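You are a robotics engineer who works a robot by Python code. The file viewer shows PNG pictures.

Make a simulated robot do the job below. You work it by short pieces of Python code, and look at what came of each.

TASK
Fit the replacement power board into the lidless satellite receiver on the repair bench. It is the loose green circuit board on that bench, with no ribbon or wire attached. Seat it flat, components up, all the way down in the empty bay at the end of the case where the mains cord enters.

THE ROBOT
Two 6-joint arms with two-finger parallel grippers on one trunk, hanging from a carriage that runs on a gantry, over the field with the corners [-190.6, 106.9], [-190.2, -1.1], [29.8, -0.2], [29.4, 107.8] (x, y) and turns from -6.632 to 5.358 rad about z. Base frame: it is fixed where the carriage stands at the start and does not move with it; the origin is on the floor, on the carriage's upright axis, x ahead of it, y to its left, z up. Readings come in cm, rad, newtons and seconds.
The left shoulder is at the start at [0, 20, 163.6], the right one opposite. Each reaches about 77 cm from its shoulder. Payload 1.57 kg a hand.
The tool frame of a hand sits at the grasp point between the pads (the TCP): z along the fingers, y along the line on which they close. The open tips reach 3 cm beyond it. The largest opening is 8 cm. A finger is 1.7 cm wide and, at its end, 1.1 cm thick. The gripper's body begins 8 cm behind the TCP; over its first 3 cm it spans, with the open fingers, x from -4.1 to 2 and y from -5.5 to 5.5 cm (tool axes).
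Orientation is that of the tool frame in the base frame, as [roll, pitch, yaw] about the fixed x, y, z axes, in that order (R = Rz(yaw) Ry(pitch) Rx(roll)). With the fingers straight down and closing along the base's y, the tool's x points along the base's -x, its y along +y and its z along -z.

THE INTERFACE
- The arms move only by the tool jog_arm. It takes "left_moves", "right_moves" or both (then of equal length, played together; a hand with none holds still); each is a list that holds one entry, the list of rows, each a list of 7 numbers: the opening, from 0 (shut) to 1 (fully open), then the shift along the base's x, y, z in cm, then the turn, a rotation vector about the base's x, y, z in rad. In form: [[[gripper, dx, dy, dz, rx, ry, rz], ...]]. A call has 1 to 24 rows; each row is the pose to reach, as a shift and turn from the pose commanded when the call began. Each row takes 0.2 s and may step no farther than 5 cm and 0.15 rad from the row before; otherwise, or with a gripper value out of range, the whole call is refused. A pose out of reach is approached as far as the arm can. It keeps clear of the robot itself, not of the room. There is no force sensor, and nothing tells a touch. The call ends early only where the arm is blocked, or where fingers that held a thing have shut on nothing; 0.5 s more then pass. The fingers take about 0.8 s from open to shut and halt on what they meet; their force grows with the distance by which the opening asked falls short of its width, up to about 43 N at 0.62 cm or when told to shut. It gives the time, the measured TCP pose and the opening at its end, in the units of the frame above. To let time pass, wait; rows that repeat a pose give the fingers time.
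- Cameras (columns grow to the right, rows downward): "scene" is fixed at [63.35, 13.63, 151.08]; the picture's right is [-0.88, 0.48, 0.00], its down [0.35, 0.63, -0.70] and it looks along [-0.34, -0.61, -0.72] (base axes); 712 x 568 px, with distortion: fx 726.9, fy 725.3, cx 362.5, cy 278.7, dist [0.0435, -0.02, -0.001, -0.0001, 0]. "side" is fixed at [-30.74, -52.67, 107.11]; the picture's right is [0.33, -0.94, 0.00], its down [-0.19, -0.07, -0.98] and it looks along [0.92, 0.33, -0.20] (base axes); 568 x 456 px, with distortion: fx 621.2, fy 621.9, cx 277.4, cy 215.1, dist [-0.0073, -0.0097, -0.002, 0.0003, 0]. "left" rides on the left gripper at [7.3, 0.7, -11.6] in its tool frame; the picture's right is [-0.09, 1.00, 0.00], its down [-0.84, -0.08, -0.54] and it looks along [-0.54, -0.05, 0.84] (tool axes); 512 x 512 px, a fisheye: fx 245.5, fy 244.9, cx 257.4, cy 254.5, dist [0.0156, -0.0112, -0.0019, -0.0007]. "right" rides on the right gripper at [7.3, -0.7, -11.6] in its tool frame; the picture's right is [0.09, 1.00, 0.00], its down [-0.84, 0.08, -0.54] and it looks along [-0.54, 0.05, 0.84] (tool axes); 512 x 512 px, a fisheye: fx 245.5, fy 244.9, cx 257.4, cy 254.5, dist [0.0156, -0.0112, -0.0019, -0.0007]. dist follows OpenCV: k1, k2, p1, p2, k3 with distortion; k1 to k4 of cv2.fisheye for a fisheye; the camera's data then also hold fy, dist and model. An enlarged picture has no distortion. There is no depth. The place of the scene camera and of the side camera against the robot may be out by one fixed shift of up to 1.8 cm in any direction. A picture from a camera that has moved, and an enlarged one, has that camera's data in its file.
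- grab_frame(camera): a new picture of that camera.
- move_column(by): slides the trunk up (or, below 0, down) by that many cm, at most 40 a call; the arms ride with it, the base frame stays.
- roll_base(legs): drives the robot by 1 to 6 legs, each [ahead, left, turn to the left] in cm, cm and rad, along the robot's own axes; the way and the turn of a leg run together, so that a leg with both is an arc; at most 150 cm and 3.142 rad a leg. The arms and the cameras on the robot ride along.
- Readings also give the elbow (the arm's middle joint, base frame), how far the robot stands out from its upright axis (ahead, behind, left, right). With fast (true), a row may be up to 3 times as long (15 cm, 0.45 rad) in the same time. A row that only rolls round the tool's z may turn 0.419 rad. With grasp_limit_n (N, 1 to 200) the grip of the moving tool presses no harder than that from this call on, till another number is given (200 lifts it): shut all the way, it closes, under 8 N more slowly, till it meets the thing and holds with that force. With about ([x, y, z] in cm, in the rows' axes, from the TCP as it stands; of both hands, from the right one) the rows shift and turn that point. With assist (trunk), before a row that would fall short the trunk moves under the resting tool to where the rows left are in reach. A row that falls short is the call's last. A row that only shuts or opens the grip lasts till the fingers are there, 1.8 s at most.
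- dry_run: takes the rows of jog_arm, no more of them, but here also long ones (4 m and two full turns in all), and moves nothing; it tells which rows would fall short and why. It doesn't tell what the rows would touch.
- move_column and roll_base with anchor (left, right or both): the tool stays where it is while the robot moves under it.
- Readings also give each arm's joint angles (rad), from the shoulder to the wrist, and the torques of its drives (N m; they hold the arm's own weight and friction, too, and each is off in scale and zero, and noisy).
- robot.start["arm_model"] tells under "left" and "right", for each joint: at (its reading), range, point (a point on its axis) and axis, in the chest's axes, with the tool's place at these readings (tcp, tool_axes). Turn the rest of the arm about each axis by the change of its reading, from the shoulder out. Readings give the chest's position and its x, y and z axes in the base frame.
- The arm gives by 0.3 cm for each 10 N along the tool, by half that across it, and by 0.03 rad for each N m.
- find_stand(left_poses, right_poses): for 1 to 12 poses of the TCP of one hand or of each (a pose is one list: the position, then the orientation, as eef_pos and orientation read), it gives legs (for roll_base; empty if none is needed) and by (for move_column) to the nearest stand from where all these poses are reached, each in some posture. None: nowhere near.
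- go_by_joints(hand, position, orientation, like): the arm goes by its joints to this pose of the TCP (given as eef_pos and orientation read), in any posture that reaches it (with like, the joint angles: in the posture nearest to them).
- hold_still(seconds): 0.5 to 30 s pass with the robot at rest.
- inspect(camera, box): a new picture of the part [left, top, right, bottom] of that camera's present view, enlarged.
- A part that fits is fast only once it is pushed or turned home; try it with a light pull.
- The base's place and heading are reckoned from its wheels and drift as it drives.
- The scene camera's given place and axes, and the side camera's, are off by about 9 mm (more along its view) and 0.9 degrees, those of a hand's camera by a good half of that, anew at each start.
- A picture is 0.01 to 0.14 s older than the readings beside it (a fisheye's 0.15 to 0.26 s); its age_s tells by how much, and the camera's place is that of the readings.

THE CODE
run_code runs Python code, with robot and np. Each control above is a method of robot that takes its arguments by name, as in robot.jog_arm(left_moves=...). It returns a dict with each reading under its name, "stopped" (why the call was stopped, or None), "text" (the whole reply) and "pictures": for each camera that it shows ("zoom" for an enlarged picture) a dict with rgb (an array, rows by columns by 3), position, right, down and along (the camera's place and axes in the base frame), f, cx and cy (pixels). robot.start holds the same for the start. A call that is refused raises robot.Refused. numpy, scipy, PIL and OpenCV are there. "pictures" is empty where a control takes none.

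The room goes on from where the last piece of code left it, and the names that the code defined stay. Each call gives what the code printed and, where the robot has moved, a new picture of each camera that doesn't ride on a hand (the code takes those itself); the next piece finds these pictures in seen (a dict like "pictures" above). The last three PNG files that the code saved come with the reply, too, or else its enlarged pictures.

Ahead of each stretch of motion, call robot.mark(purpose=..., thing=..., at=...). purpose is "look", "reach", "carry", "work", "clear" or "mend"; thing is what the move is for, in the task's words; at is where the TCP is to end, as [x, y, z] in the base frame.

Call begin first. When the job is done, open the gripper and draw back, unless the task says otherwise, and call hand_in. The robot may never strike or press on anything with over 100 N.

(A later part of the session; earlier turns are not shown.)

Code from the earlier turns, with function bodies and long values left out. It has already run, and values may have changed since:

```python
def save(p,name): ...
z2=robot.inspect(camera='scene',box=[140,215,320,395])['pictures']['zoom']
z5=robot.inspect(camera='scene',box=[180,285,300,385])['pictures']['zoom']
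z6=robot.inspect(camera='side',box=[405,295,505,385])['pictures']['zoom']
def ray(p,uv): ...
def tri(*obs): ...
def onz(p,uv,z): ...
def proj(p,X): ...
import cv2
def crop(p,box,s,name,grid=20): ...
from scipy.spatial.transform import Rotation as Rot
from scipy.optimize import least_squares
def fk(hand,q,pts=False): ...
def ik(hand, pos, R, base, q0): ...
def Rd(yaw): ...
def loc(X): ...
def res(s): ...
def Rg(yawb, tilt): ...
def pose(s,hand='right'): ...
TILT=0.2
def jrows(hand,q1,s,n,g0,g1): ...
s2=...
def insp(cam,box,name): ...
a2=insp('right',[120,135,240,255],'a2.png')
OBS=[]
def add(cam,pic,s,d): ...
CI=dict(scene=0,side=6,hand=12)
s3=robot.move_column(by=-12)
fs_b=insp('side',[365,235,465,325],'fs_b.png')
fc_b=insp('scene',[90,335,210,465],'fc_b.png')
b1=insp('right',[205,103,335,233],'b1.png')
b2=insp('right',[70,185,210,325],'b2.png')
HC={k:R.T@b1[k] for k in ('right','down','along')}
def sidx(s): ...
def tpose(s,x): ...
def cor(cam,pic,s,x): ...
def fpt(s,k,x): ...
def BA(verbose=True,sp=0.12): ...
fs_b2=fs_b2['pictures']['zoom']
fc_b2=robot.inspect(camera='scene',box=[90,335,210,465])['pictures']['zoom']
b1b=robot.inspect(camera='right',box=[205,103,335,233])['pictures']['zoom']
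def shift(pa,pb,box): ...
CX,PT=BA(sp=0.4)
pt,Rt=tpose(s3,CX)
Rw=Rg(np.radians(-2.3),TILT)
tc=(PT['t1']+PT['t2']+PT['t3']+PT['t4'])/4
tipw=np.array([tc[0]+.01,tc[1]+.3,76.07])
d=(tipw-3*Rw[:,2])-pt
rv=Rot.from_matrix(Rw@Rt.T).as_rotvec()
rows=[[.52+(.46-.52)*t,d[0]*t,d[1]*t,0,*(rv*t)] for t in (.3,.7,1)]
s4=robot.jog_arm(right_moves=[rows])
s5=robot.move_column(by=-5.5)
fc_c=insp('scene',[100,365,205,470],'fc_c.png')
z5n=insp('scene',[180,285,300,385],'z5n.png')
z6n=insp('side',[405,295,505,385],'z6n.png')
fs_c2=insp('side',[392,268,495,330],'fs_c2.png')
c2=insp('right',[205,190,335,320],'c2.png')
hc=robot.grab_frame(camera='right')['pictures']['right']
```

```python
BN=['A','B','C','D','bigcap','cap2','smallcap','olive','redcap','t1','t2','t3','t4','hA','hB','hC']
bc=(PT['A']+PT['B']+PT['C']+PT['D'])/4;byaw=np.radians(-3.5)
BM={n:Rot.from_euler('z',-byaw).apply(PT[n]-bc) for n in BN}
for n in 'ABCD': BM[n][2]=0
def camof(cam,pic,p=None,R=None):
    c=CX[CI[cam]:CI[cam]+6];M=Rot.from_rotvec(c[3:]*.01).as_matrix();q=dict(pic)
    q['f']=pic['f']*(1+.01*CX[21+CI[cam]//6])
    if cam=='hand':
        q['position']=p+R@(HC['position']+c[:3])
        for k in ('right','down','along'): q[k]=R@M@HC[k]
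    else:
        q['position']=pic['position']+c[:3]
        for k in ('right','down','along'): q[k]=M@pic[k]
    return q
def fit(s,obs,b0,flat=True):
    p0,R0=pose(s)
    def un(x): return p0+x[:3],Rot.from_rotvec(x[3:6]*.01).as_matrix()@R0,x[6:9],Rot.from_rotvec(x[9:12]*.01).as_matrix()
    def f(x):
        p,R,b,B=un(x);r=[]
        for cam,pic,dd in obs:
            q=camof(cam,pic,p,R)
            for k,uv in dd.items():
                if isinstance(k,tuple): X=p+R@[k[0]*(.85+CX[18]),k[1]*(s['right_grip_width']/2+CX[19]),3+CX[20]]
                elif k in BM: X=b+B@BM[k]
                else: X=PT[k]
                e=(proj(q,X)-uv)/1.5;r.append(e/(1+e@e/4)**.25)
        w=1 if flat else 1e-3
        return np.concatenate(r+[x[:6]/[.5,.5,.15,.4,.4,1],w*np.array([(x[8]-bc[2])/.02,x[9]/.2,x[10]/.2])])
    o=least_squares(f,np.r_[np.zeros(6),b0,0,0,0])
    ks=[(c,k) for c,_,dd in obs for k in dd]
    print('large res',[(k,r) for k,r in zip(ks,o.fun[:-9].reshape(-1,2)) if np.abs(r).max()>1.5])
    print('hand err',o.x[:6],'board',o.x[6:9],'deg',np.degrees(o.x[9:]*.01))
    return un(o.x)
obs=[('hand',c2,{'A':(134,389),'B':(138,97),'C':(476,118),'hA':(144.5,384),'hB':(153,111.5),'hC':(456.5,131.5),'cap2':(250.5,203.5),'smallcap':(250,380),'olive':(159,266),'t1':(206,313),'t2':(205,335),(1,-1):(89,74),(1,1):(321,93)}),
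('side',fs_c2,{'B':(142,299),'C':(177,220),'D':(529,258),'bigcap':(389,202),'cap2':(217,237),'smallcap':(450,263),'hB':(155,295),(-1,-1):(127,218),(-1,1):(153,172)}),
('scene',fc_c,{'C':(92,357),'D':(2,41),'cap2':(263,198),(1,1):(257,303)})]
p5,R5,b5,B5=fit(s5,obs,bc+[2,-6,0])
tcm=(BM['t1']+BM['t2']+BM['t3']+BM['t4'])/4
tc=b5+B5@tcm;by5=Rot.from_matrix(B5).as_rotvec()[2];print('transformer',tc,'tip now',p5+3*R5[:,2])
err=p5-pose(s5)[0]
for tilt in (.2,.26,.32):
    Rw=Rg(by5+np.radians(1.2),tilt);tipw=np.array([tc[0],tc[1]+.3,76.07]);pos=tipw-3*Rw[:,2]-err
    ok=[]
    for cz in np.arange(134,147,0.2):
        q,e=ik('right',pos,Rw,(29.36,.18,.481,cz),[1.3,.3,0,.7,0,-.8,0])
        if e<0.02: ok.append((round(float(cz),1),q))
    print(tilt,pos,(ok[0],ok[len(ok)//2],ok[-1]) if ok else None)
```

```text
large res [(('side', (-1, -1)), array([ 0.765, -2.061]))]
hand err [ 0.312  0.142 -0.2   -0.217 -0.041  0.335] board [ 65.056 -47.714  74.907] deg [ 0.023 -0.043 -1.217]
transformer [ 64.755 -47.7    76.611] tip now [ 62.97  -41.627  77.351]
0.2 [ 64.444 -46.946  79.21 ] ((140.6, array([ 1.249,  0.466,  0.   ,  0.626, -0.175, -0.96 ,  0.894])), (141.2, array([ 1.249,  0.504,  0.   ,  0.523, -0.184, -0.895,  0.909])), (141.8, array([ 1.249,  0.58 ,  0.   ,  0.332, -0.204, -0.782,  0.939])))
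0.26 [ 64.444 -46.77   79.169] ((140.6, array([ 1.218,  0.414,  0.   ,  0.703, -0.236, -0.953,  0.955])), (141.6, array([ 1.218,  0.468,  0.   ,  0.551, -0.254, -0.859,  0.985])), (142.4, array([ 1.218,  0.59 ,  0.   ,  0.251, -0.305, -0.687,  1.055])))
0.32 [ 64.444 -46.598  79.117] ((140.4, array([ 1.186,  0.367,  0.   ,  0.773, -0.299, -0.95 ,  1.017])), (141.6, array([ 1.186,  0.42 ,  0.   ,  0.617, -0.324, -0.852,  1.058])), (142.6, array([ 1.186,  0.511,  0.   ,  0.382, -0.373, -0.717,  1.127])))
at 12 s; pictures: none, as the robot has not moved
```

```python
TILT=.22
Rw=Rg(by5+np.radians(1.2),TILT);tipw=np.array([tc[0],tc[1]+.3,76.08]);tcpw=tipw-3*Rw[:,2]
d=tcpw+[0,0,4.65]-p5;rv=Rot.from_matrix(Rw@R5.T).as_rotvec();print(d,rv)
rows=[[.46,*(d*t),*(rv*t)] for t in (.1,.3,.55,.78,.93,1)]
dr=robot.dry_run(right_moves=[rows])['text'];print(dr)
if dr.startswith('every'):
    robot.mark(purpose='reach',thing='replacement power board',at=(tcpw-err).tolist())
    s6=robot.jog_arm(right_moves=[rows]);print(s6['stopped'],pose(s6)[0]-pose(s5)[0],s6['right_joint angles'])
    chk=robot.inspect(camera='side',box=[392,268,495,330])['pictures']['zoom'];sh=shift(fs_c2,chk,(140,215,205,305));print(sh)
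    if abs(sh[0])+abs(sh[1])<2 and not s6['stopped']:
        s7=robot.move_column(by=-3.6);print(s7['text'])
        fs_d=insp('side',[392,268,495,330],'fs_d.png')
        fc_d=insp('scene',[85,335,190,440],'fc_d.png')
        d1=insp('right',[185,110,345,270],'d1.png')
```

```text
[ 1.764 -5.717  3.367] [-0.019  0.001  0.041]
every row is in reach
None [ 1.76 -5.76  3.41] [1.237, 0.499, 0.0, 0.513, -0.211, -0.873, 0.948]
(0, 0, 0.96)
time: 15.3
left_eef_pos: [57.84, 10.0, 83.42]
left_orientation: [-2.85, 0.331, -2.614]
left_grip_width: 8.01
left_joint angles: [-0.688, 0.12, 0.0, 1.197, 0.005, -0.88, 0.682]
left_joint torques: [0.23, 7.57, 0.3, 3.99, -0.22, 0.25, -0.05]
left_elbow: [27.08, 16.1, 112.68]
right_eef_pos: [64.48, -46.91, 80.28]
right_orientation: [-3.14, 0.221, 1.563]
right_grip_width: 3.81
right_joint angles: [1.237, 0.499, 0.0, 0.515, -0.213, -0.874, 0.949]
right_joint torques: [0.22, 12.07, 0.1, 5.01, -0.07, 0.1, -0.02]
right_elbow: [51.38, -29.63, 117.6]
trunk travel left (down, up): [-42.5, 21.1]
robot x, y, heading: [29.06, 0.29, 0.48]
stands out: [31.7, 9.4, 28.8, 60.7]
chest position: [29.5, 0.17, 142.51]
chest axes: [[0.8866, 0.4626, 0.0], [-0.4626, 0.8866, 0.0], [0.0, 0.0, 1.0]]
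fs_d.png {'position': array([-30.74, -52.67, 107.11]), 'right': array([ 0.334, -0.943,  0.   ]), 'down': array([-0.186, -0.066, -0.98 ]), 'along': array([ 0.924,  0.327, -0.197]), 'f': 3415.7, 'cx': -630.7, 'cy': -235.8, 'age_s': 0.111, 'rgb': (453, 568, 3)}
fc_d.png {'position': array([ 63.35,  13.63, 151.08]), 'right': array([-0.876,  0.482,  0.   ]), 'down': array([ 0.346,  0.629, -0.696]), 'along': array([-0.336, -0.61 , -0.718]), 'f': 3957.3, 'cx': 1574.4, 'cy': -306.1, 'age_s': 0.082, 'rgb': (571, 712, 3)}
d1.png {'position': array([ 63.86, -37.22,  90.04]), 'right': array([ 0.997,  0.08 , -0.023]), 'down': array([ 0.072, -0.699,  0.712]), 'along': array([ 0.041, -0.711, -0.702]), 'f': 666.1, 'cx': 229.3, 'cy': 467.5, 'age_s': 0.229, 'rgb': (512, 512, 3)}
at 15 s; pictures: scene, side, fs_d.png, fc_d.png, d1.png
```

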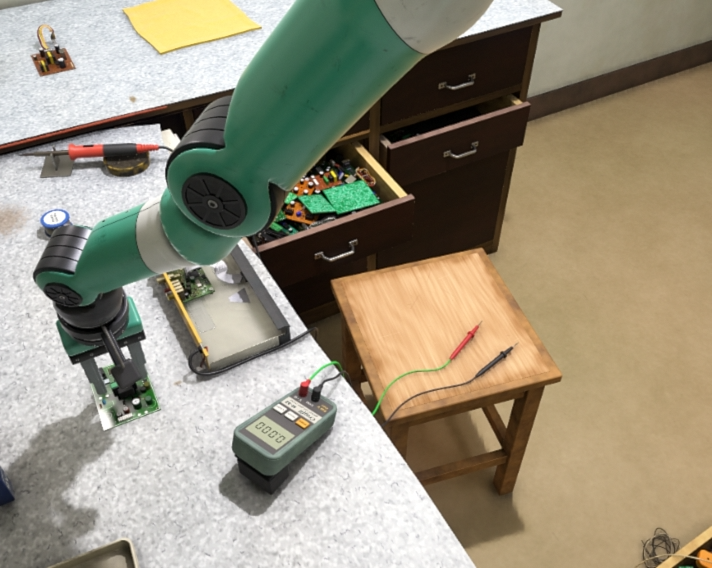

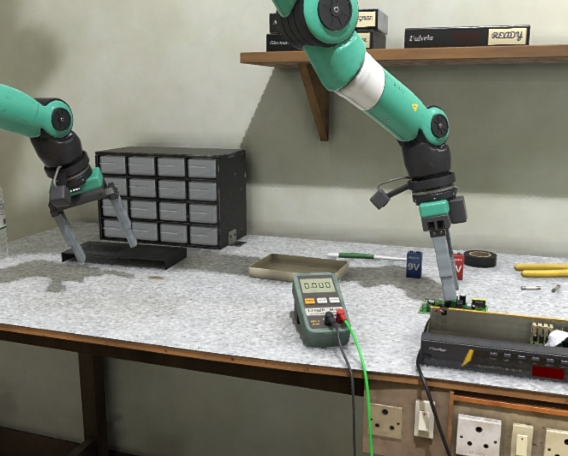

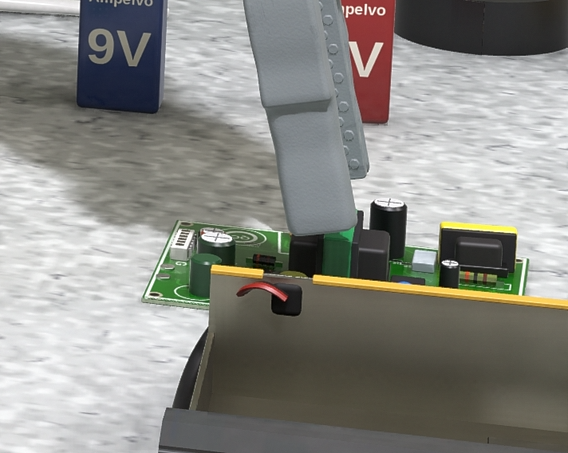

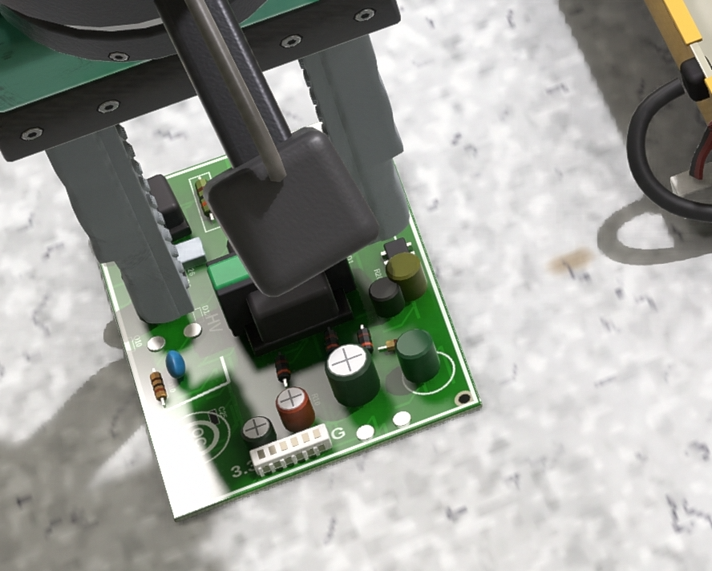

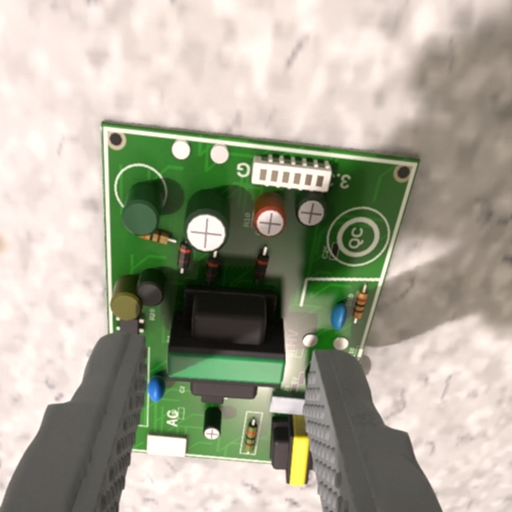

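```python
obs=[('hand',d1,{'B':(102,122),'C':(420,159),'hB':(117,140.5),'hC':(402.5,173),'cap2':(206.5,232.5),'redcap':(270,222),'smallcap':(212,433),'olive':(124.5,306),'t1':(168,351),'t2':(168,376),'t3':(284,359),'t4':(281,384),(1,-1):(143,335),(1,1):(314,350)}),
('side',fs_d,{'B':(142,299),'C':(177,220),'D':(529,258),'bigcap':(389,202),'cap2':(217,237),'smallcap':(450,263),'hB':(155,295),(-1,1):(366,177)}),
('scene',fc_d,{'C':(174,518),'B':(481,403),'hB':(463,398),'cap2':(346,360),'redcap':(292,398),'olive':(403,265),(1,1):(193,311)})]
p7,R7,b7,B7=fit(s7,obs,b5)
tc=b7+B7@tcm;print('transformer',tc,'tip now',p7+3*R7[:,2],'olive',b7+B7@BM['olive'],'bigcap',b7+B7@BM['bigcap'])
print(Rot.from_matrix(R7).as_euler('xyz'))
print(robot.dry_run(right_moves=[[[.46,0,0,-z,0,0,0] for z in (.3,.5,.7,.9,1.1,1.3)]])['text'])
```

```text
large res [(('scene', (1, 1)), array([-0.085, -1.552]))]
hand err [ 0.303  0.136 -0.087  0.051  0.122  0.444] board [ 65.03  -47.715  74.912] deg [-0.006 -0.036 -1.258]
transformer [ 64.729 -47.7    76.617] tip now [ 64.772 -47.43   77.266] olive [ 62.157 -46.652  75.847] bigcap [ 67.529 -48.865  76.476]
[-3.139  0.22   1.568]
right hand would fall short: row 4, 5, 6 (row 4: the arm is stretched; short by 0.3 cm and 0.0 rad; no clear posture reaches the last pose from here; with assist the robot looks for a place from which the rows are in reach)
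at 15 s; pictures: scene, side
```

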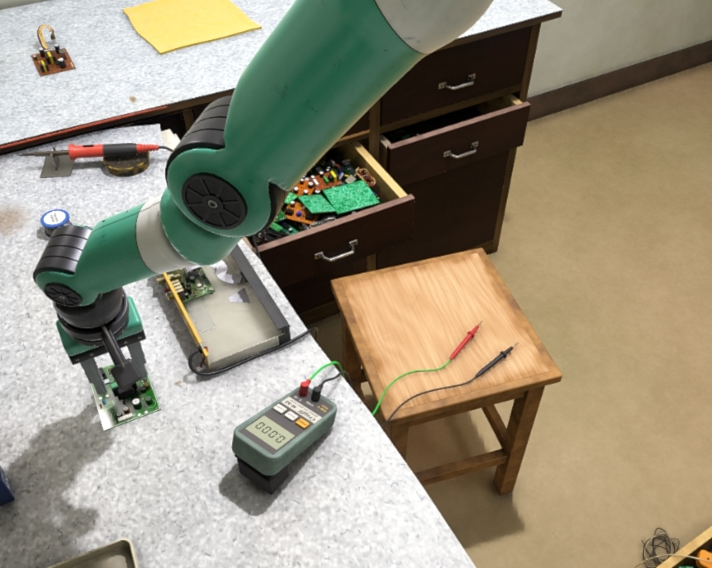

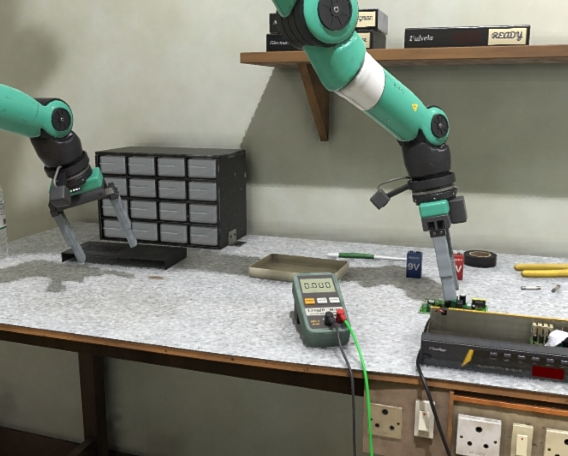

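```python
robot.mark(purpose='reach',thing='replacement power board',at=[64.48,-46.91,79.1])
s8=robot.move_column(by=-1.18);print(s8['text'])
fs_e=insp('side',[392,268,495,330],'fs_e.png')
fc_e=insp('scene',[85,335,190,440],'fc_e.png')
e1=insp('right',[185,100,345,260],'e1.png')
print(shift(fs_d,fs_e,(250,60,345,140)),shift(fc_d,fc_e,(240,380,490,490)))
```

```text
time: 16.0
left_eef_pos: [57.75, 9.88, 82.19]
left_orientation: [-2.85, 0.331, -2.614]
left_grip_width: 8.01
left_joint angles: [-0.688, 0.122, 0.0, 1.199, 0.005, -0.881, 0.682]
left_joint torques: [0.45, 6.85, 0.0, 4.42, -0.17, 0.22, -0.08]
left_elbow: [27.15, 16.52, 111.91]
right_eef_pos: [64.36, -46.92, 79.21]
right_orientation: [-3.138, 0.221, 1.563]
right_grip_width: 3.81
right_joint angles: [1.237, 0.499, 0.0, 0.518, -0.211, -0.88, 0.948]
right_joint torques: [0.01, 12.04, 0.08, 4.42, -0.04, 0.17, 0.0]
right_elbow: [51.25, -29.61, 116.23]
trunk travel left (down, up): [-41.3, 22.3]
robot x, y, heading: [29.06, 0.29, 0.48]
stands out: [31.7, 9.4, 28.8, 60.7]
chest position: [29.38, 0.1, 141.34]
chest axes: [[0.8866, 0.4626, 0.0], [-0.4626, 0.8866, 0.0], [0.0, 0.0, 1.0]]
fs_e.png {'position': array([-30.74, -52.67, 107.11]), 'right': array([ 0.334, -0.943,  0.   ]), 'down': array([-0.186, -0.066, -0.98 ]), 'along': array([ 0.924,  0.327, -0.197]), 'f': 3415.7, 'cx': -630.7, 'cy': -235.8, 'age_s': 0.061, 'rgb': (453, 568, 3)}
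fc_e.png {'position': array([ 63.35,  13.63, 151.08]), 'right': array([-0.876,  0.482,  0.   ]), 'down': array([ 0.346,  0.629, -0.696]), 'along': array([-0.336, -0.61 , -0.718]), 'f': 3957.3, 'cx': 1574.4, 'cy': -306.1, 'age_s': 0.099, 'rgb': (571, 712, 3)}
e1.png {'position': array([ 64.06, -37.2 ,  88.95]), 'right': array([ 0.997,  0.08 , -0.023]), 'down': array([ 0.073, -0.699,  0.711]), 'along': array([ 0.041, -0.711, -0.702]), 'f': 649.1, 'cx': 229.5, 'cy': 496.7, 'age_s': 0.246, 'rgb': (512, 512, 3)}
(-14, -19, 0.77) (0, 0, 0.99)
at 16 s; pictures: scene, side, fs_e.png, fc_e.png, e1.png
```

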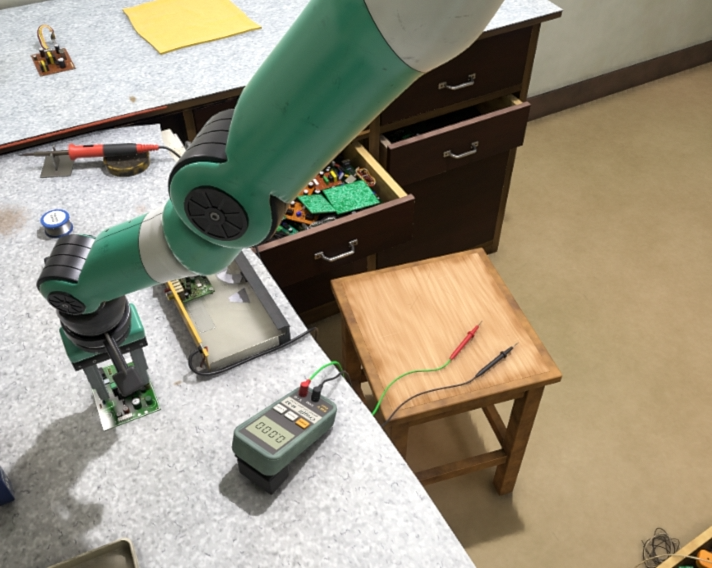

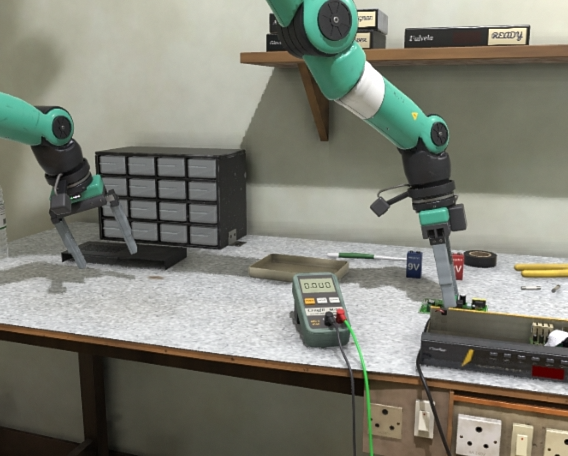

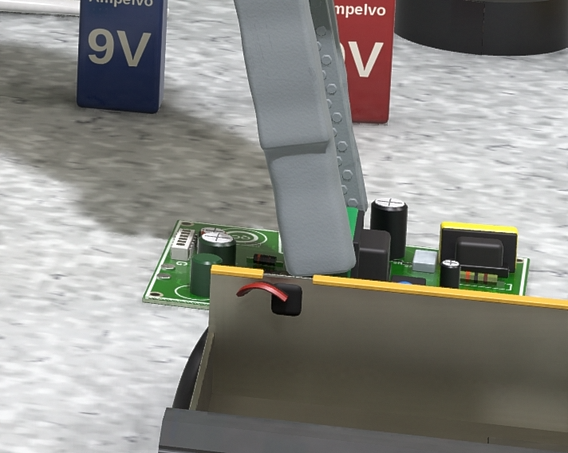

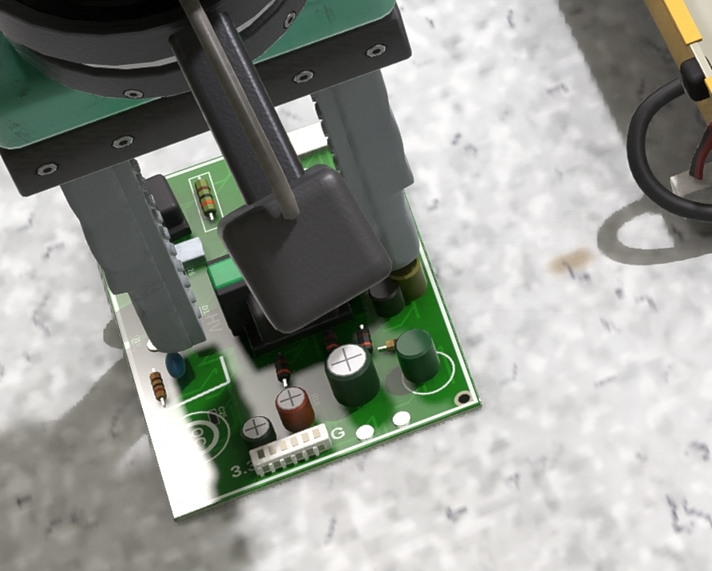

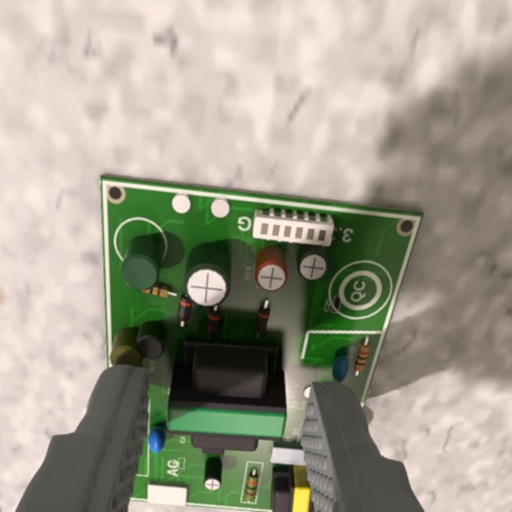

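```python
s9=robot.jog_arm(right_moves=[[[0,0,0,0,0,0,0]]],grasp_limit_n=22);print(s9['stopped'],s9['right_grip_width'],s9['right_eef_pos'],s9['right_orientation'])
fs_f=insp('side',[392,268,495,330],'fs_f.png')
f1=insp('right',[185,100,345,260],'f1.png')
# plan for the bay
sc5=camof('scene',z5);sc2=camof('scene',z2)
for n,c,uv,z in [('rear top far',sc2,(122,122),78.5),('rear top near',sc2,(287,443),78.5),('lip far',sc2,(316,54),78.37),('lip near',sc2,(507,362),78.37),('side top rear',sc5,(184,444),76.9),('side top front',sc5,(615,275),76.9),('rear bottom',sc5,(190,492),74.8),('mb',sc5,(214,37),75.6),('mb rear',sc5,(28,102),75.6)]:
    print(n,onz(c,uv,z))
pa,Ra=tpose(s2,CX);pb,Rb_=tpose(s3,CX)
print('wire',onz(camof('hand',a2,pa,Ra),(380,203),78.05),onz(camof('hand',b2,pb,Rb_),(402,180),78.05),onz(sc5,(173,365),78.05),tri((sc5,(167,362)),(camof('side',z6),(206,75))))
```

```text
None 2.82 [64.36, -46.92, 79.22] [-3.138, 0.221, 1.563]
fs_f.png {'position': array([-30.74, -52.67, 107.11]), 'right': array([ 0.334, -0.943,  0.   ]), 'down': array([-0.186, -0.066, -0.98 ]), 'along': array([ 0.924,  0.327, -0.197]), 'f': 3415.7, 'cx': -630.7, 'cy': -235.8, 'age_s': 0.061, 'rgb': (453, 568, 3)}
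f1.png {'position': array([ 64.06, -37.2 ,  88.96]), 'right': array([ 0.997,  0.081, -0.024]), 'down': array([ 0.073, -0.699,  0.711]), 'along': array([ 0.041, -0.711, -0.702]), 'f': 649.1, 'cx': 229.5, 'cy': 496.7, 'age_s': 0.246, 'rgb': (512, 512, 3)}
rear top far [ 54.57  -66.578  78.5  ]
rear top near [ 54.071 -45.294  78.5  ]
lip far [ 45.074 -67.101  78.37 ]
lip near [ 44.539 -45.295  78.37 ]
side top rear [ 54.129 -45.275  76.9  ]
side top front [ 43.533 -45.399  76.9  ]
rear bottom [ 54.191 -45.588  74.8  ]
mb [ 49.007 -58.247  75.6  ]
mb rear [ 53.833 -58.243  75.6  ]
wire [ 53.688 -46.67   78.05 ] [ 53.667 -46.647  78.05 ] [ 53.754 -46.598  78.05 ] (array([ 53.878, -46.493,  78.314]), [0.02, 0.02])
at 17 s; pictures: scene, side, fs_f.png, f1.png
```

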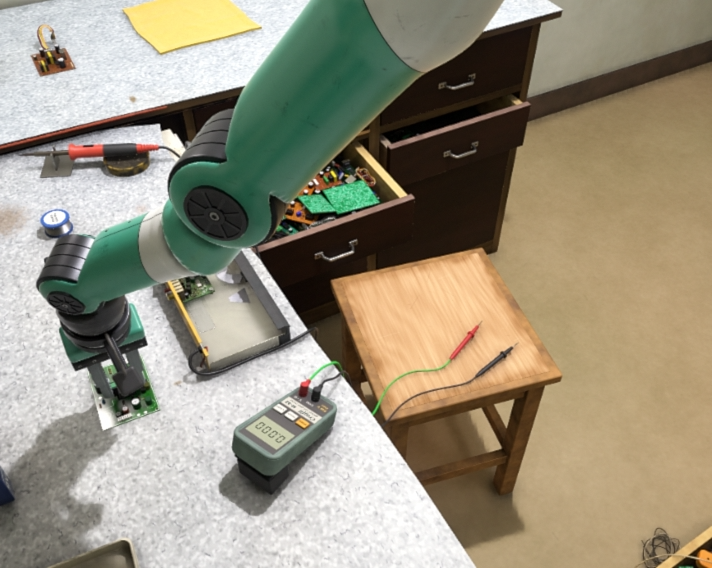

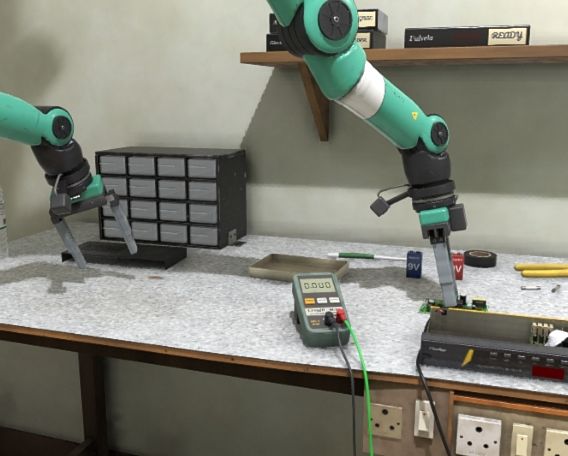

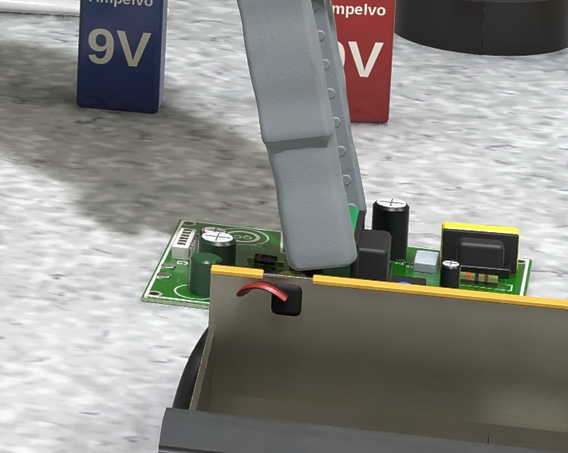

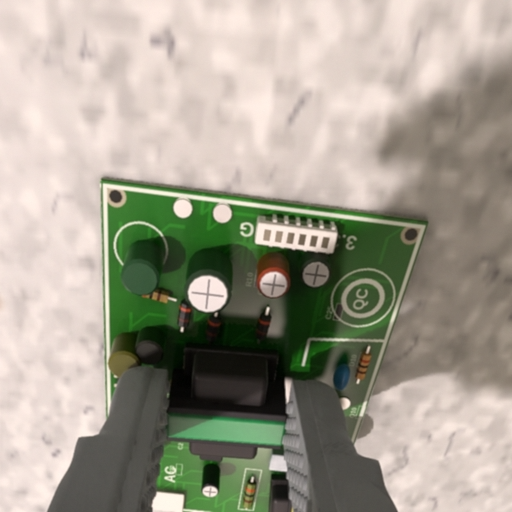

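```python
robot.mark(purpose='carry',thing='replacement power board',at=[48.7,-50.6,79.4])
s10=robot.move_column(by=7.5);print(s10['stopped'],s10['right_grip_width'],s10['right_eef_pos'],s10['right_orientation'])
fs_g=insp('side',[395,225,498,300],'fs_g.png')
fc_g=insp('scene',[60,295,175,410],'fc_g.png')
g1=insp('right',[185,100,345,260],'g1.png')
print(shift(f1,g1,(120,200,340,320)))
```

```text
None 2.82 [64.43, -46.85, 86.74] [-3.138, 0.221, 1.563]
fs_g.png {'position': array([-30.74, -52.67, 107.11]), 'right': array([ 0.334, -0.943,  0.   ]), 'down': array([-0.186, -0.066, -0.98 ]), 'along': array([ 0.924,  0.327, -0.197]), 'f': 3415.7, 'cx': -646.8, 'cy': -35.0, 'age_s': 0.107, 'rgb': (453, 568, 3)}
fc_g.png {'position': array([ 63.35,  13.63, 151.08]), 'right': array([-0.876,  0.482,  0.   ]), 'down': array([ 0.346,  0.629, -0.696]), 'along': array([-0.336, -0.61 , -0.718]), 'f': 3612.9, 'cx': 1566.7, 'cy': -81.2, 'age_s': 0.079, 'rgb': (571, 712, 3)}
g1.png {'position': array([ 63.84, -37.3 ,  96.29]), 'right': array([ 0.997,  0.08 , -0.023]), 'down': array([ 0.072, -0.7  ,  0.711]), 'along': array([ 0.041, -0.71 , -0.703]), 'f': 649.1, 'cx': 229.5, 'cy': 496.7, 'age_s': 0.226, 'rgb': (512, 512, 3)}
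(0, 0, 0.99)
at 19 s; pictures: scene, side, fs_g.png, fc_g.png, g1.png
```

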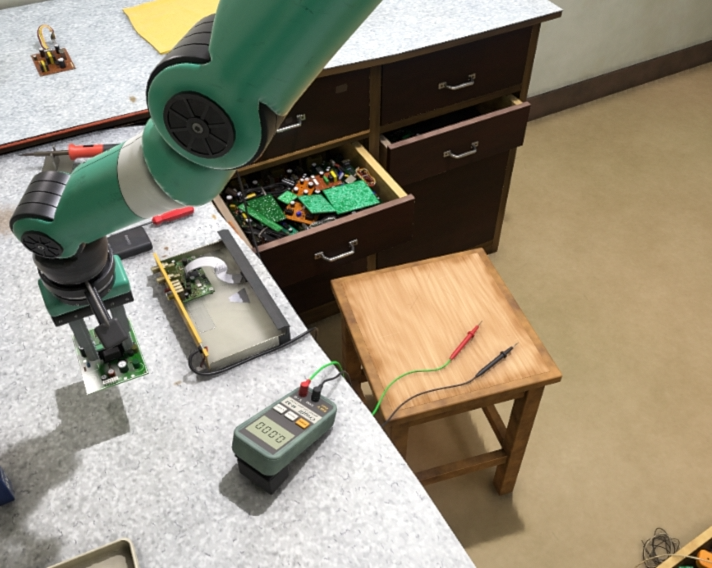

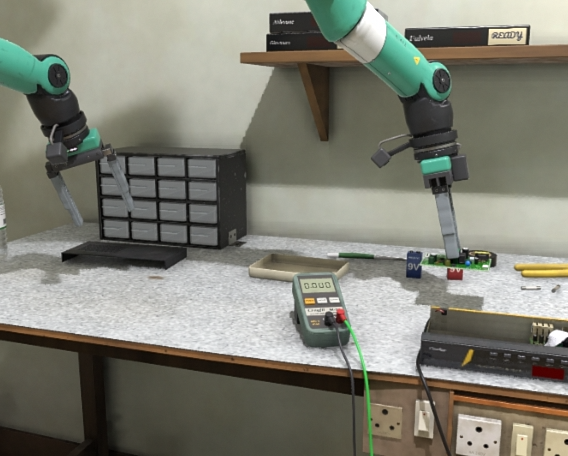

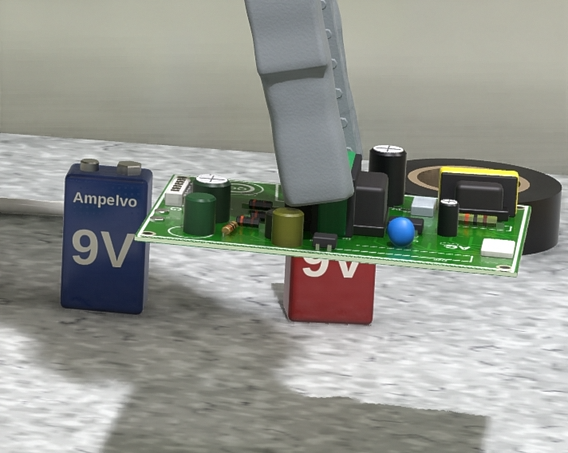

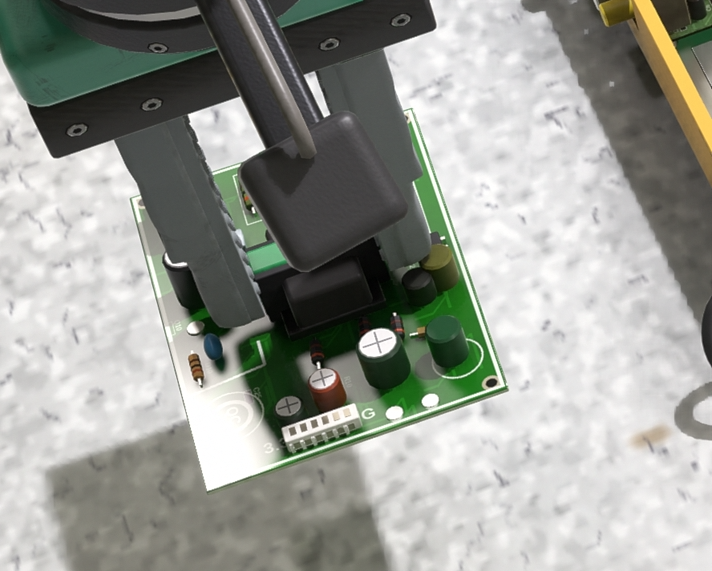

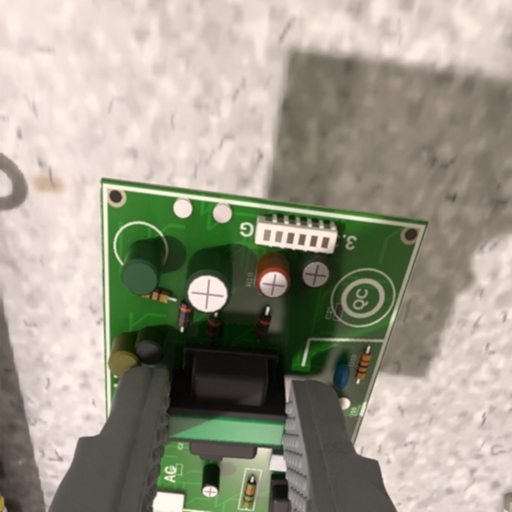

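```python
HOBS={'B':(101,179),'C':(428,222),'hB':(116,197),'hC':(410.5,235),'cap2':(208,293),'redcap':(274,284),'smallcap':(210,491),(1,-1):(166,370),(1,1):(292,380)}
obs=[('hand',g1,HOBS),
('side',fs_g,{'A':(519,273),'B':(135,236),'C':(171,176),'D':(534,206),'bigcap':(388,149),'cap2':(211,180),'smallcap':(449,202),'hA':(505,268)}),
('scene',fc_g,{'A':(413,109),'D':(130,198),'C':(207,490),'B':(508,387),'hB':(490,382),'cap2':(378,343),'redcap':(323,380),(1,1):(266,315)})]
p10,R10,b10,B10=fit(s10,obs,b7+[0,0,7.5],flat=False)
z5n=robot.inspect(camera='scene',box=[180,285,300,385])['pictures']['zoom'];save(z5n,'z5n.png')
print('case shift',shift(z5,z5n,(520,200,660,350)),shift(z5,z5n,(100,320,200,500)))
bw=np.array([49.35,-51.45,79.9]);dyaw=np.radians(1.3)-Rot.from_matrix(B10).as_rotvec()[2]
Q=Rot.from_euler('z',dyaw).as_matrix();d=bw+Q@(p10-b10)-p10;print(d,dyaw)
n=12;ts=[(lambda t:t*t*(3-2*t))(i/n) for i in range(1,n+1)]
rows=[[0,d[0]*t,d[1]*t,d[2]*t,0,0,dyaw*t] for t in ts]
print(robot.dry_run(right_moves=[rows+[[0,d[0],d[1],d[2]-z,0,0,dyaw] for z in (1,1.5,2,2.5,3,3.5)]])['text'])
q=np.array(s10['right_joint angles']);pp,RR=pose(s10)
for r in rows[::2]+rows[-1:]:
    q,e=ik('right',pp+r[1:4],Rot.from_rotvec(r[4:]).as_matrix()@RR,(29.4,.16,.481,148.84),q);print(q,round(e,3))
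```

```text
large res [(('side', 'A'), array([-1.841,  0.239])), (('side', 'D'), array([-1.911,  0.755])), (('scene', 'redcap'), array([-0.097, -1.697]))]
hand err [ 0.287  0.106 -0.218  0.074  0.023  0.663] board [ 64.991 -47.731  82.342] deg [ 0.224 -0.313 -1.852]
case shift (0, 0, 1.0) (0, 0, 1.0)
[-15.695  -3.735  -2.442] 0.055004470591728666
right hand would fall short: row 17, 18 (row 17: the arm is stretched; short by 0.4 cm and 0.0 rad; the last pose is in reach with the trunk moved by -5.0 cm; with assist the robot looks for a place from which the rows are in reach)
[ 1.243  0.476  0.     0.564 -0.208 -0.9    0.934] 0.0
[ 1.298  0.409  0.     0.67  -0.192 -0.927  0.857] 0.0
[ 1.394  0.334  0.     0.772 -0.168 -0.936  0.733] 0.0
[ 1.513  0.28   0.     0.829 -0.139 -0.921  0.586] 0.0
[ 1.627  0.254  0.     0.841 -0.11  -0.894  0.447] 0.0
[ 1.701  0.249  0.     0.832 -0.09  -0.873  0.356] 0.0
[ 1.712  0.249  0.     0.83  -0.087 -0.87   0.343] 0.0
at 19 s; pictures: scene, side, z5n.png
```

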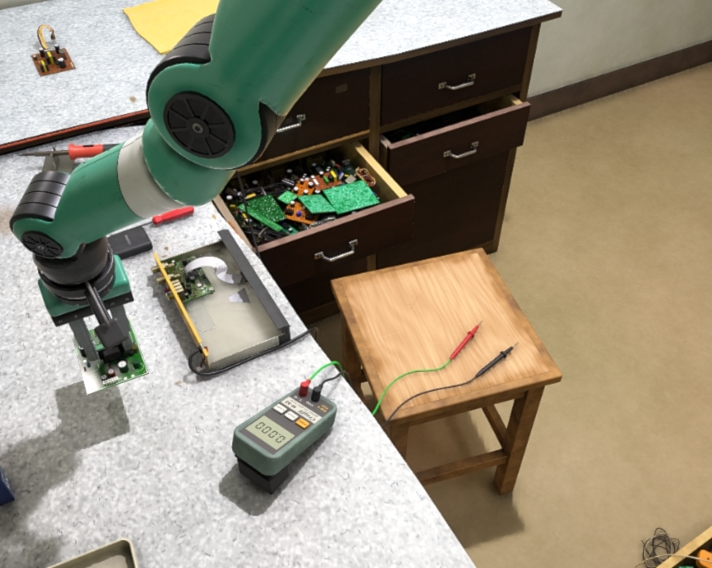

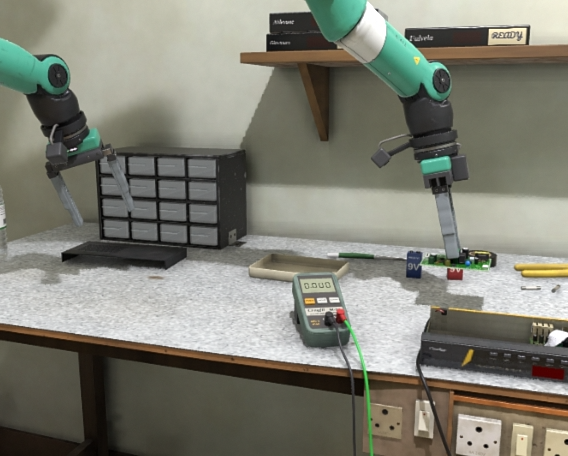

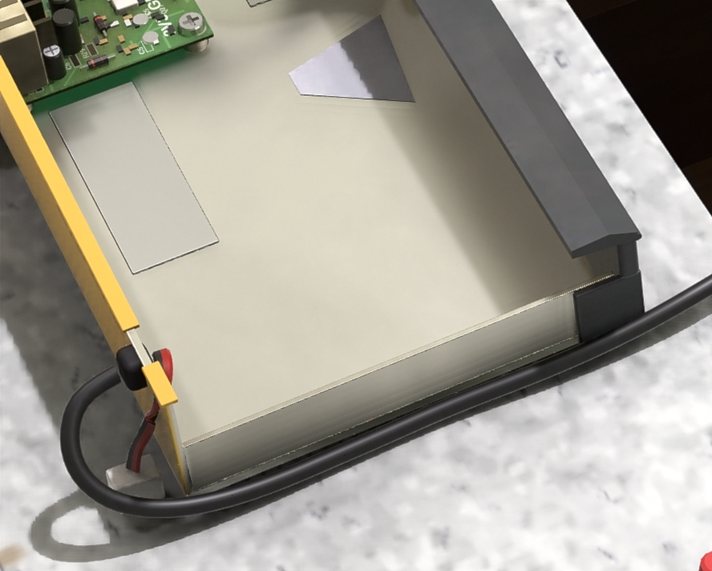

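```python
rows=[[0,d[0]*t,d[1]*t,d[2]*t-.35*np.sin(np.pi*t),0,0,dyaw*t] for t in ts]
robot.mark(purpose='carry',thing='replacement power board',at=[48.7,-50.6,79.5])
s11=robot.jog_arm(right_moves=[rows]);print(s11['stopped'],s11['right_grip_width'],s11['right_eef_pos'],s11['right_orientation'],s11['right_joint angles'],s11['right_joint torques'])
fs_h=insp('side',[405,265,535,375],'fs_h.png')
fc_h=insp('scene',[170,265,300,385],'fc_h.png')
h1=insp('right',[160,85,370,295],'h1.png')
```

```text
None 2.82 [48.83, -50.56, 84.04] [3.141, 0.223, 1.617] [1.71, 0.258, 0.0, 0.803, -0.087, -0.848, 0.346] [0.31, 10.3, 0.16, 4.57, -0.1, 0.23, 0.03]
fs_h.png {'position': array([-30.74, -52.67, 107.11]), 'right': array([ 0.334, -0.943,  0.   ]), 'down': array([-0.186, -0.066, -0.98 ]), 'along': array([ 0.924,  0.327, -0.197]), 'f': 2545.5, 'cx': -506.9, 'cy': -204.7, 'age_s': 0.051, 'rgb': (453, 568, 3)}
fc_h.png {'position': array([ 63.35,  13.63, 151.08]), 'right': array([-0.876,  0.482,  0.   ]), 'down': array([ 0.346,  0.629, -0.696]), 'along': array([-0.336, -0.61 , -0.718]), 'f': 3455.2, 'cx': 960.5, 'cy': 64.9, 'age_s': 0.089, 'rgb': (571, 712, 3)}
h1.png {'position': array([ 47.71, -40.98,  93.79]), 'right': array([ 0.991,  0.135, -0.02 ]), 'down': array([ 0.108, -0.691,  0.715]), 'along': array([ 0.083, -0.71 , -0.699]), 'f': 463.1, 'cx': 234.1, 'cy': 423.8, 'age_s': 0.236, 'rgb': (512, 512, 3)}
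at 21 s; pictures: scene, side, fs_h.png, fc_h.png, h1.png
```

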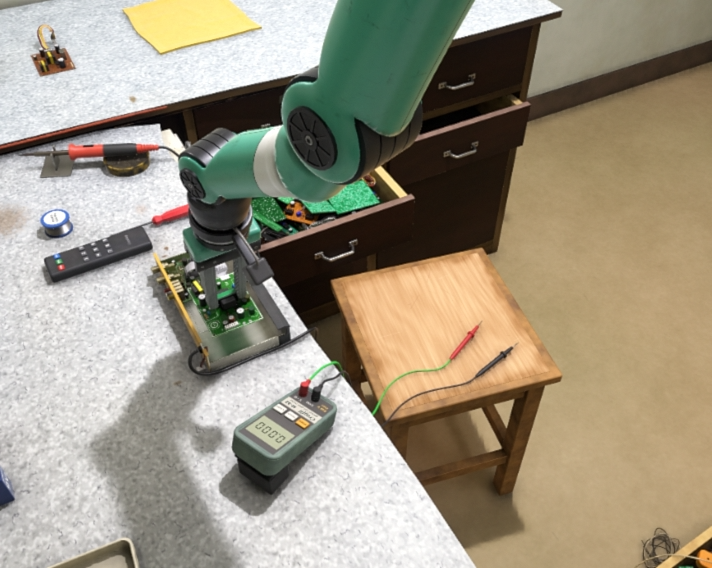

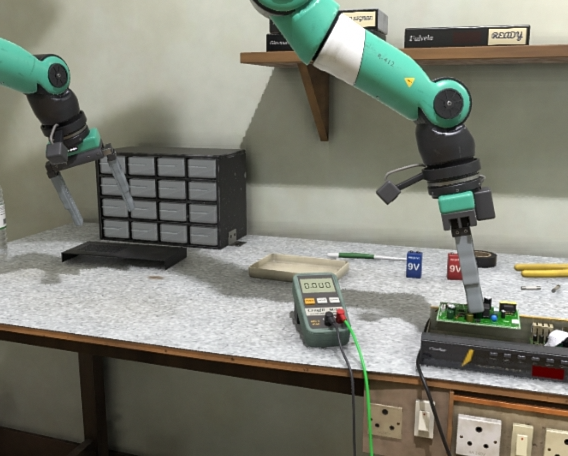

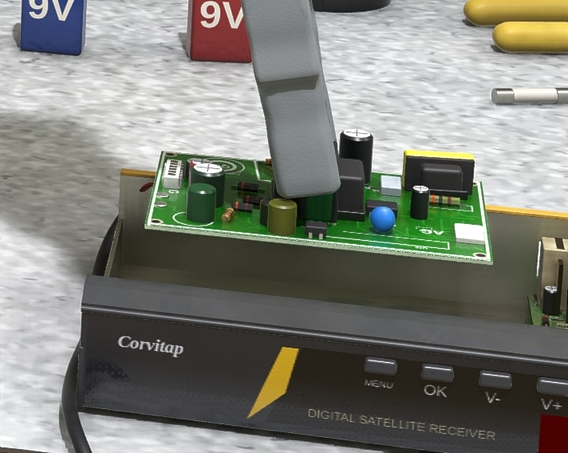

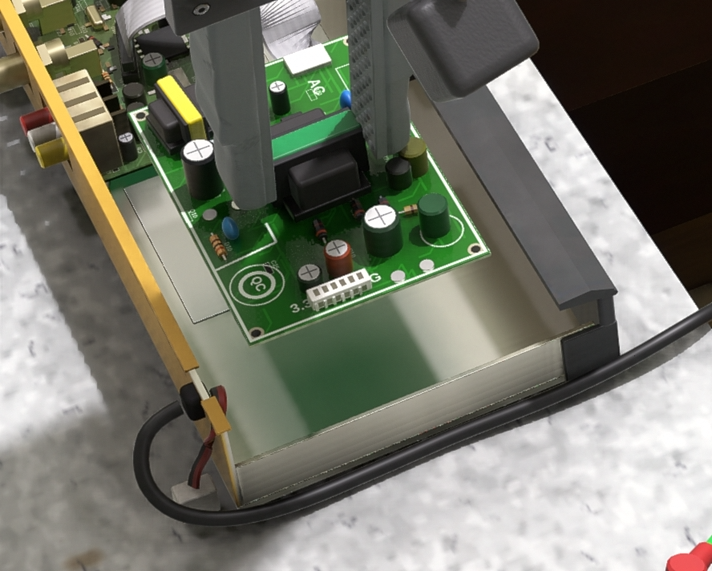

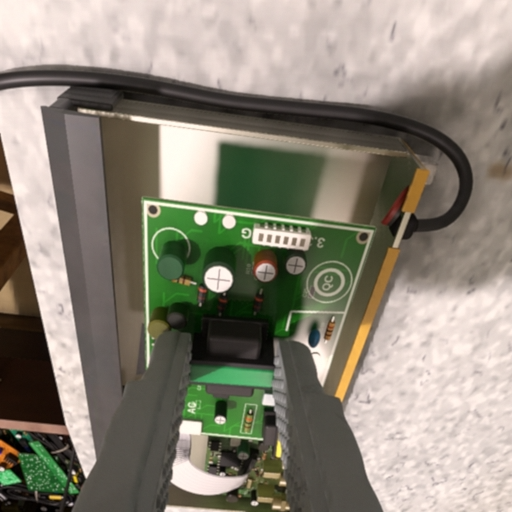

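```python
obs=[('hand',h1,{'B':(142,198),'C':(375,228),'hB':(153,210.5),'hC':(363,237.5),'cap2':(218.5,278.5),'redcap':(265.5,272),'smallcap':(220,419.5),'lip':(99,117),'rt':(417,168),'notch':(389,247),'fo':(41,107),'sw':(409,156)}),
('side',fs_h,{'A':(492,260),'B':(145,226),'C':(161,151),'D':(481,181),'bigcap':(356.5,133),'cap2':(207,168),'smallcap':(421,188.5),'hA':(479,255)}),
('scene',fc_h,{'D':(128,110),'C':(248,343),'B':(491,253),'hB':(475,249),'hC':(256,332),'cap2':(380,216),'bigcap':(197.5,151),'smallcap':(278,88)})]
p11,R11,b11,B11=fit(s11,obs,bw,flat=False)
for n in 'ABCD': print(n,b11+B11@BM[n])
ch=camof('hand',h1,p11,R11)
print('lip',onz(ch,(99,117),78.37),onz(ch,(122,385),78.37),'rear',onz(ch,(389,247),78.5),onz(ch,(336,394),78.5),'wire',onz(ch,(383,220),78.05))
ca=camof('hand',a2,pa,Ra);cb=camof('hand',b2,pb,Rb_)
print('tp1',tri((sc5,(414,101)),(ca,(238,336)),(cb,(279,270))))
print('lab2',tri((sc5,(218,241)),(ca,(355,294)),(cb,(392,238))))
print('lab1',tri((sc5,(133,273)),(camof('side',z6),(412,213))))
print('mb rear',tri((camof('scene',fc_h),(108,180)),(camof('side',fs_h),(529,297))))
```

```text
large res [(('hand', 'lip'), array([ 1.516, -0.308])), (('hand', 'rt'), array([1.673, 0.734])), (('hand', 'notch'), array([1.713, 0.363]))]
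hand err [ 0.333 -0.023 -0.075  0.037 -0.32   0.472] board [ 49.48  -51.584  79.763] deg [ 0.123 -0.71   1.142]
A [ 46.089 -56.53   79.71 ]
B [ 45.908 -46.759  79.73 ]
C [ 52.869 -46.605  79.816]
D [ 53.054 -56.441  79.796]
lip [ 44.512 -45.22   78.37 ] [ 44.796 -55.382  78.37 ] rear [ 54.046 -47.67   78.5  ] [ 54.219 -54.424  78.5  ] wire [ 53.678 -46.992  78.05 ]
tp1 (array([ 45.221, -54.369,  75.1  ]), [0.01, 0.02, 0.02])
lab2 (array([ 51.134, -52.101,  75.243]), [0.0, 0.02, 0.02])
lab1 (array([ 53.278, -52.03 ,  75.268]), [0.02, 0.02])
mb rear (array([ 53.819, -58.088,  75.807]), [0.05, 0.05])
at 21 s; pictures: none, as the robot has not moved
```

```python
robot.mark(purpose='carry',thing='replacement power board',at=[48.8,-50.55,79.6])
s12=robot.move_column(by=-3.6);print(s12['stopped'],s12['right_grip_width'],s12['right_eef_pos'],s12['right_orientation'],s12['right_joint angles'],s12['right_joint torques'])
fs_i=insp('side',[405,265,535,375],'fs_i.png')
fc_i=insp('scene',[170,265,300,385],'fc_i.png')
i1=insp('right',[160,85,370,295],'i1.png')
print(shift(h1,i1,(150,205,310,300)),shift(fs_h,fs_i,(245,40,325,110)),shift(fc_h,fc_i,(540,270,630,380)))
```

```text
None 2.82 [48.75, -50.63, 80.57] [-3.141, 0.223, 1.617] [1.71, 0.255, 0.0, 0.81, -0.087, -0.853, 0.346] [0.21, 10.25, 0.13, 4.7, -0.06, 0.23, 0.05]
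fs_i.png {'position': array([-30.74, -52.67, 107.11]), 'right': array([ 0.334, -0.943,  0.   ]), 'down': array([-0.186, -0.066, -0.98 ]), 'along': array([ 0.924,  0.327, -0.197]), 'f': 2545.5, 'cx': -506.9, 'cy': -204.7, 'age_s': 0.084, 'rgb': (453, 568, 3)}
fc_i.png {'position': array([ 63.35,  13.63, 151.08]), 'right': array([-0.876,  0.482,  0.   ]), 'down': array([ 0.346,  0.629, -0.696]), 'along': array([-0.336, -0.61 , -0.718]), 'f': 3455.2, 'cx': 960.5, 'cy': 64.9, 'age_s': 0.056, 'rgb': (571, 712, 3)}
i1.png {'position': array([ 47.65, -40.92,  90.17]), 'right': array([ 0.991,  0.135, -0.022]), 'down': array([ 0.11 , -0.692,  0.713]), 'along': array([ 0.081, -0.709, -0.701]), 'f': 463.1, 'cx': 234.1, 'cy': 423.8, 'age_s': 0.236, 'rgb': (512, 512, 3)}
(0, 0, 0.99) (-29, -3, 0.62) (0, 0, 1.0)
at 23 s; pictures: scene, side, fs_i.png, fc_i.png, i1.png
```

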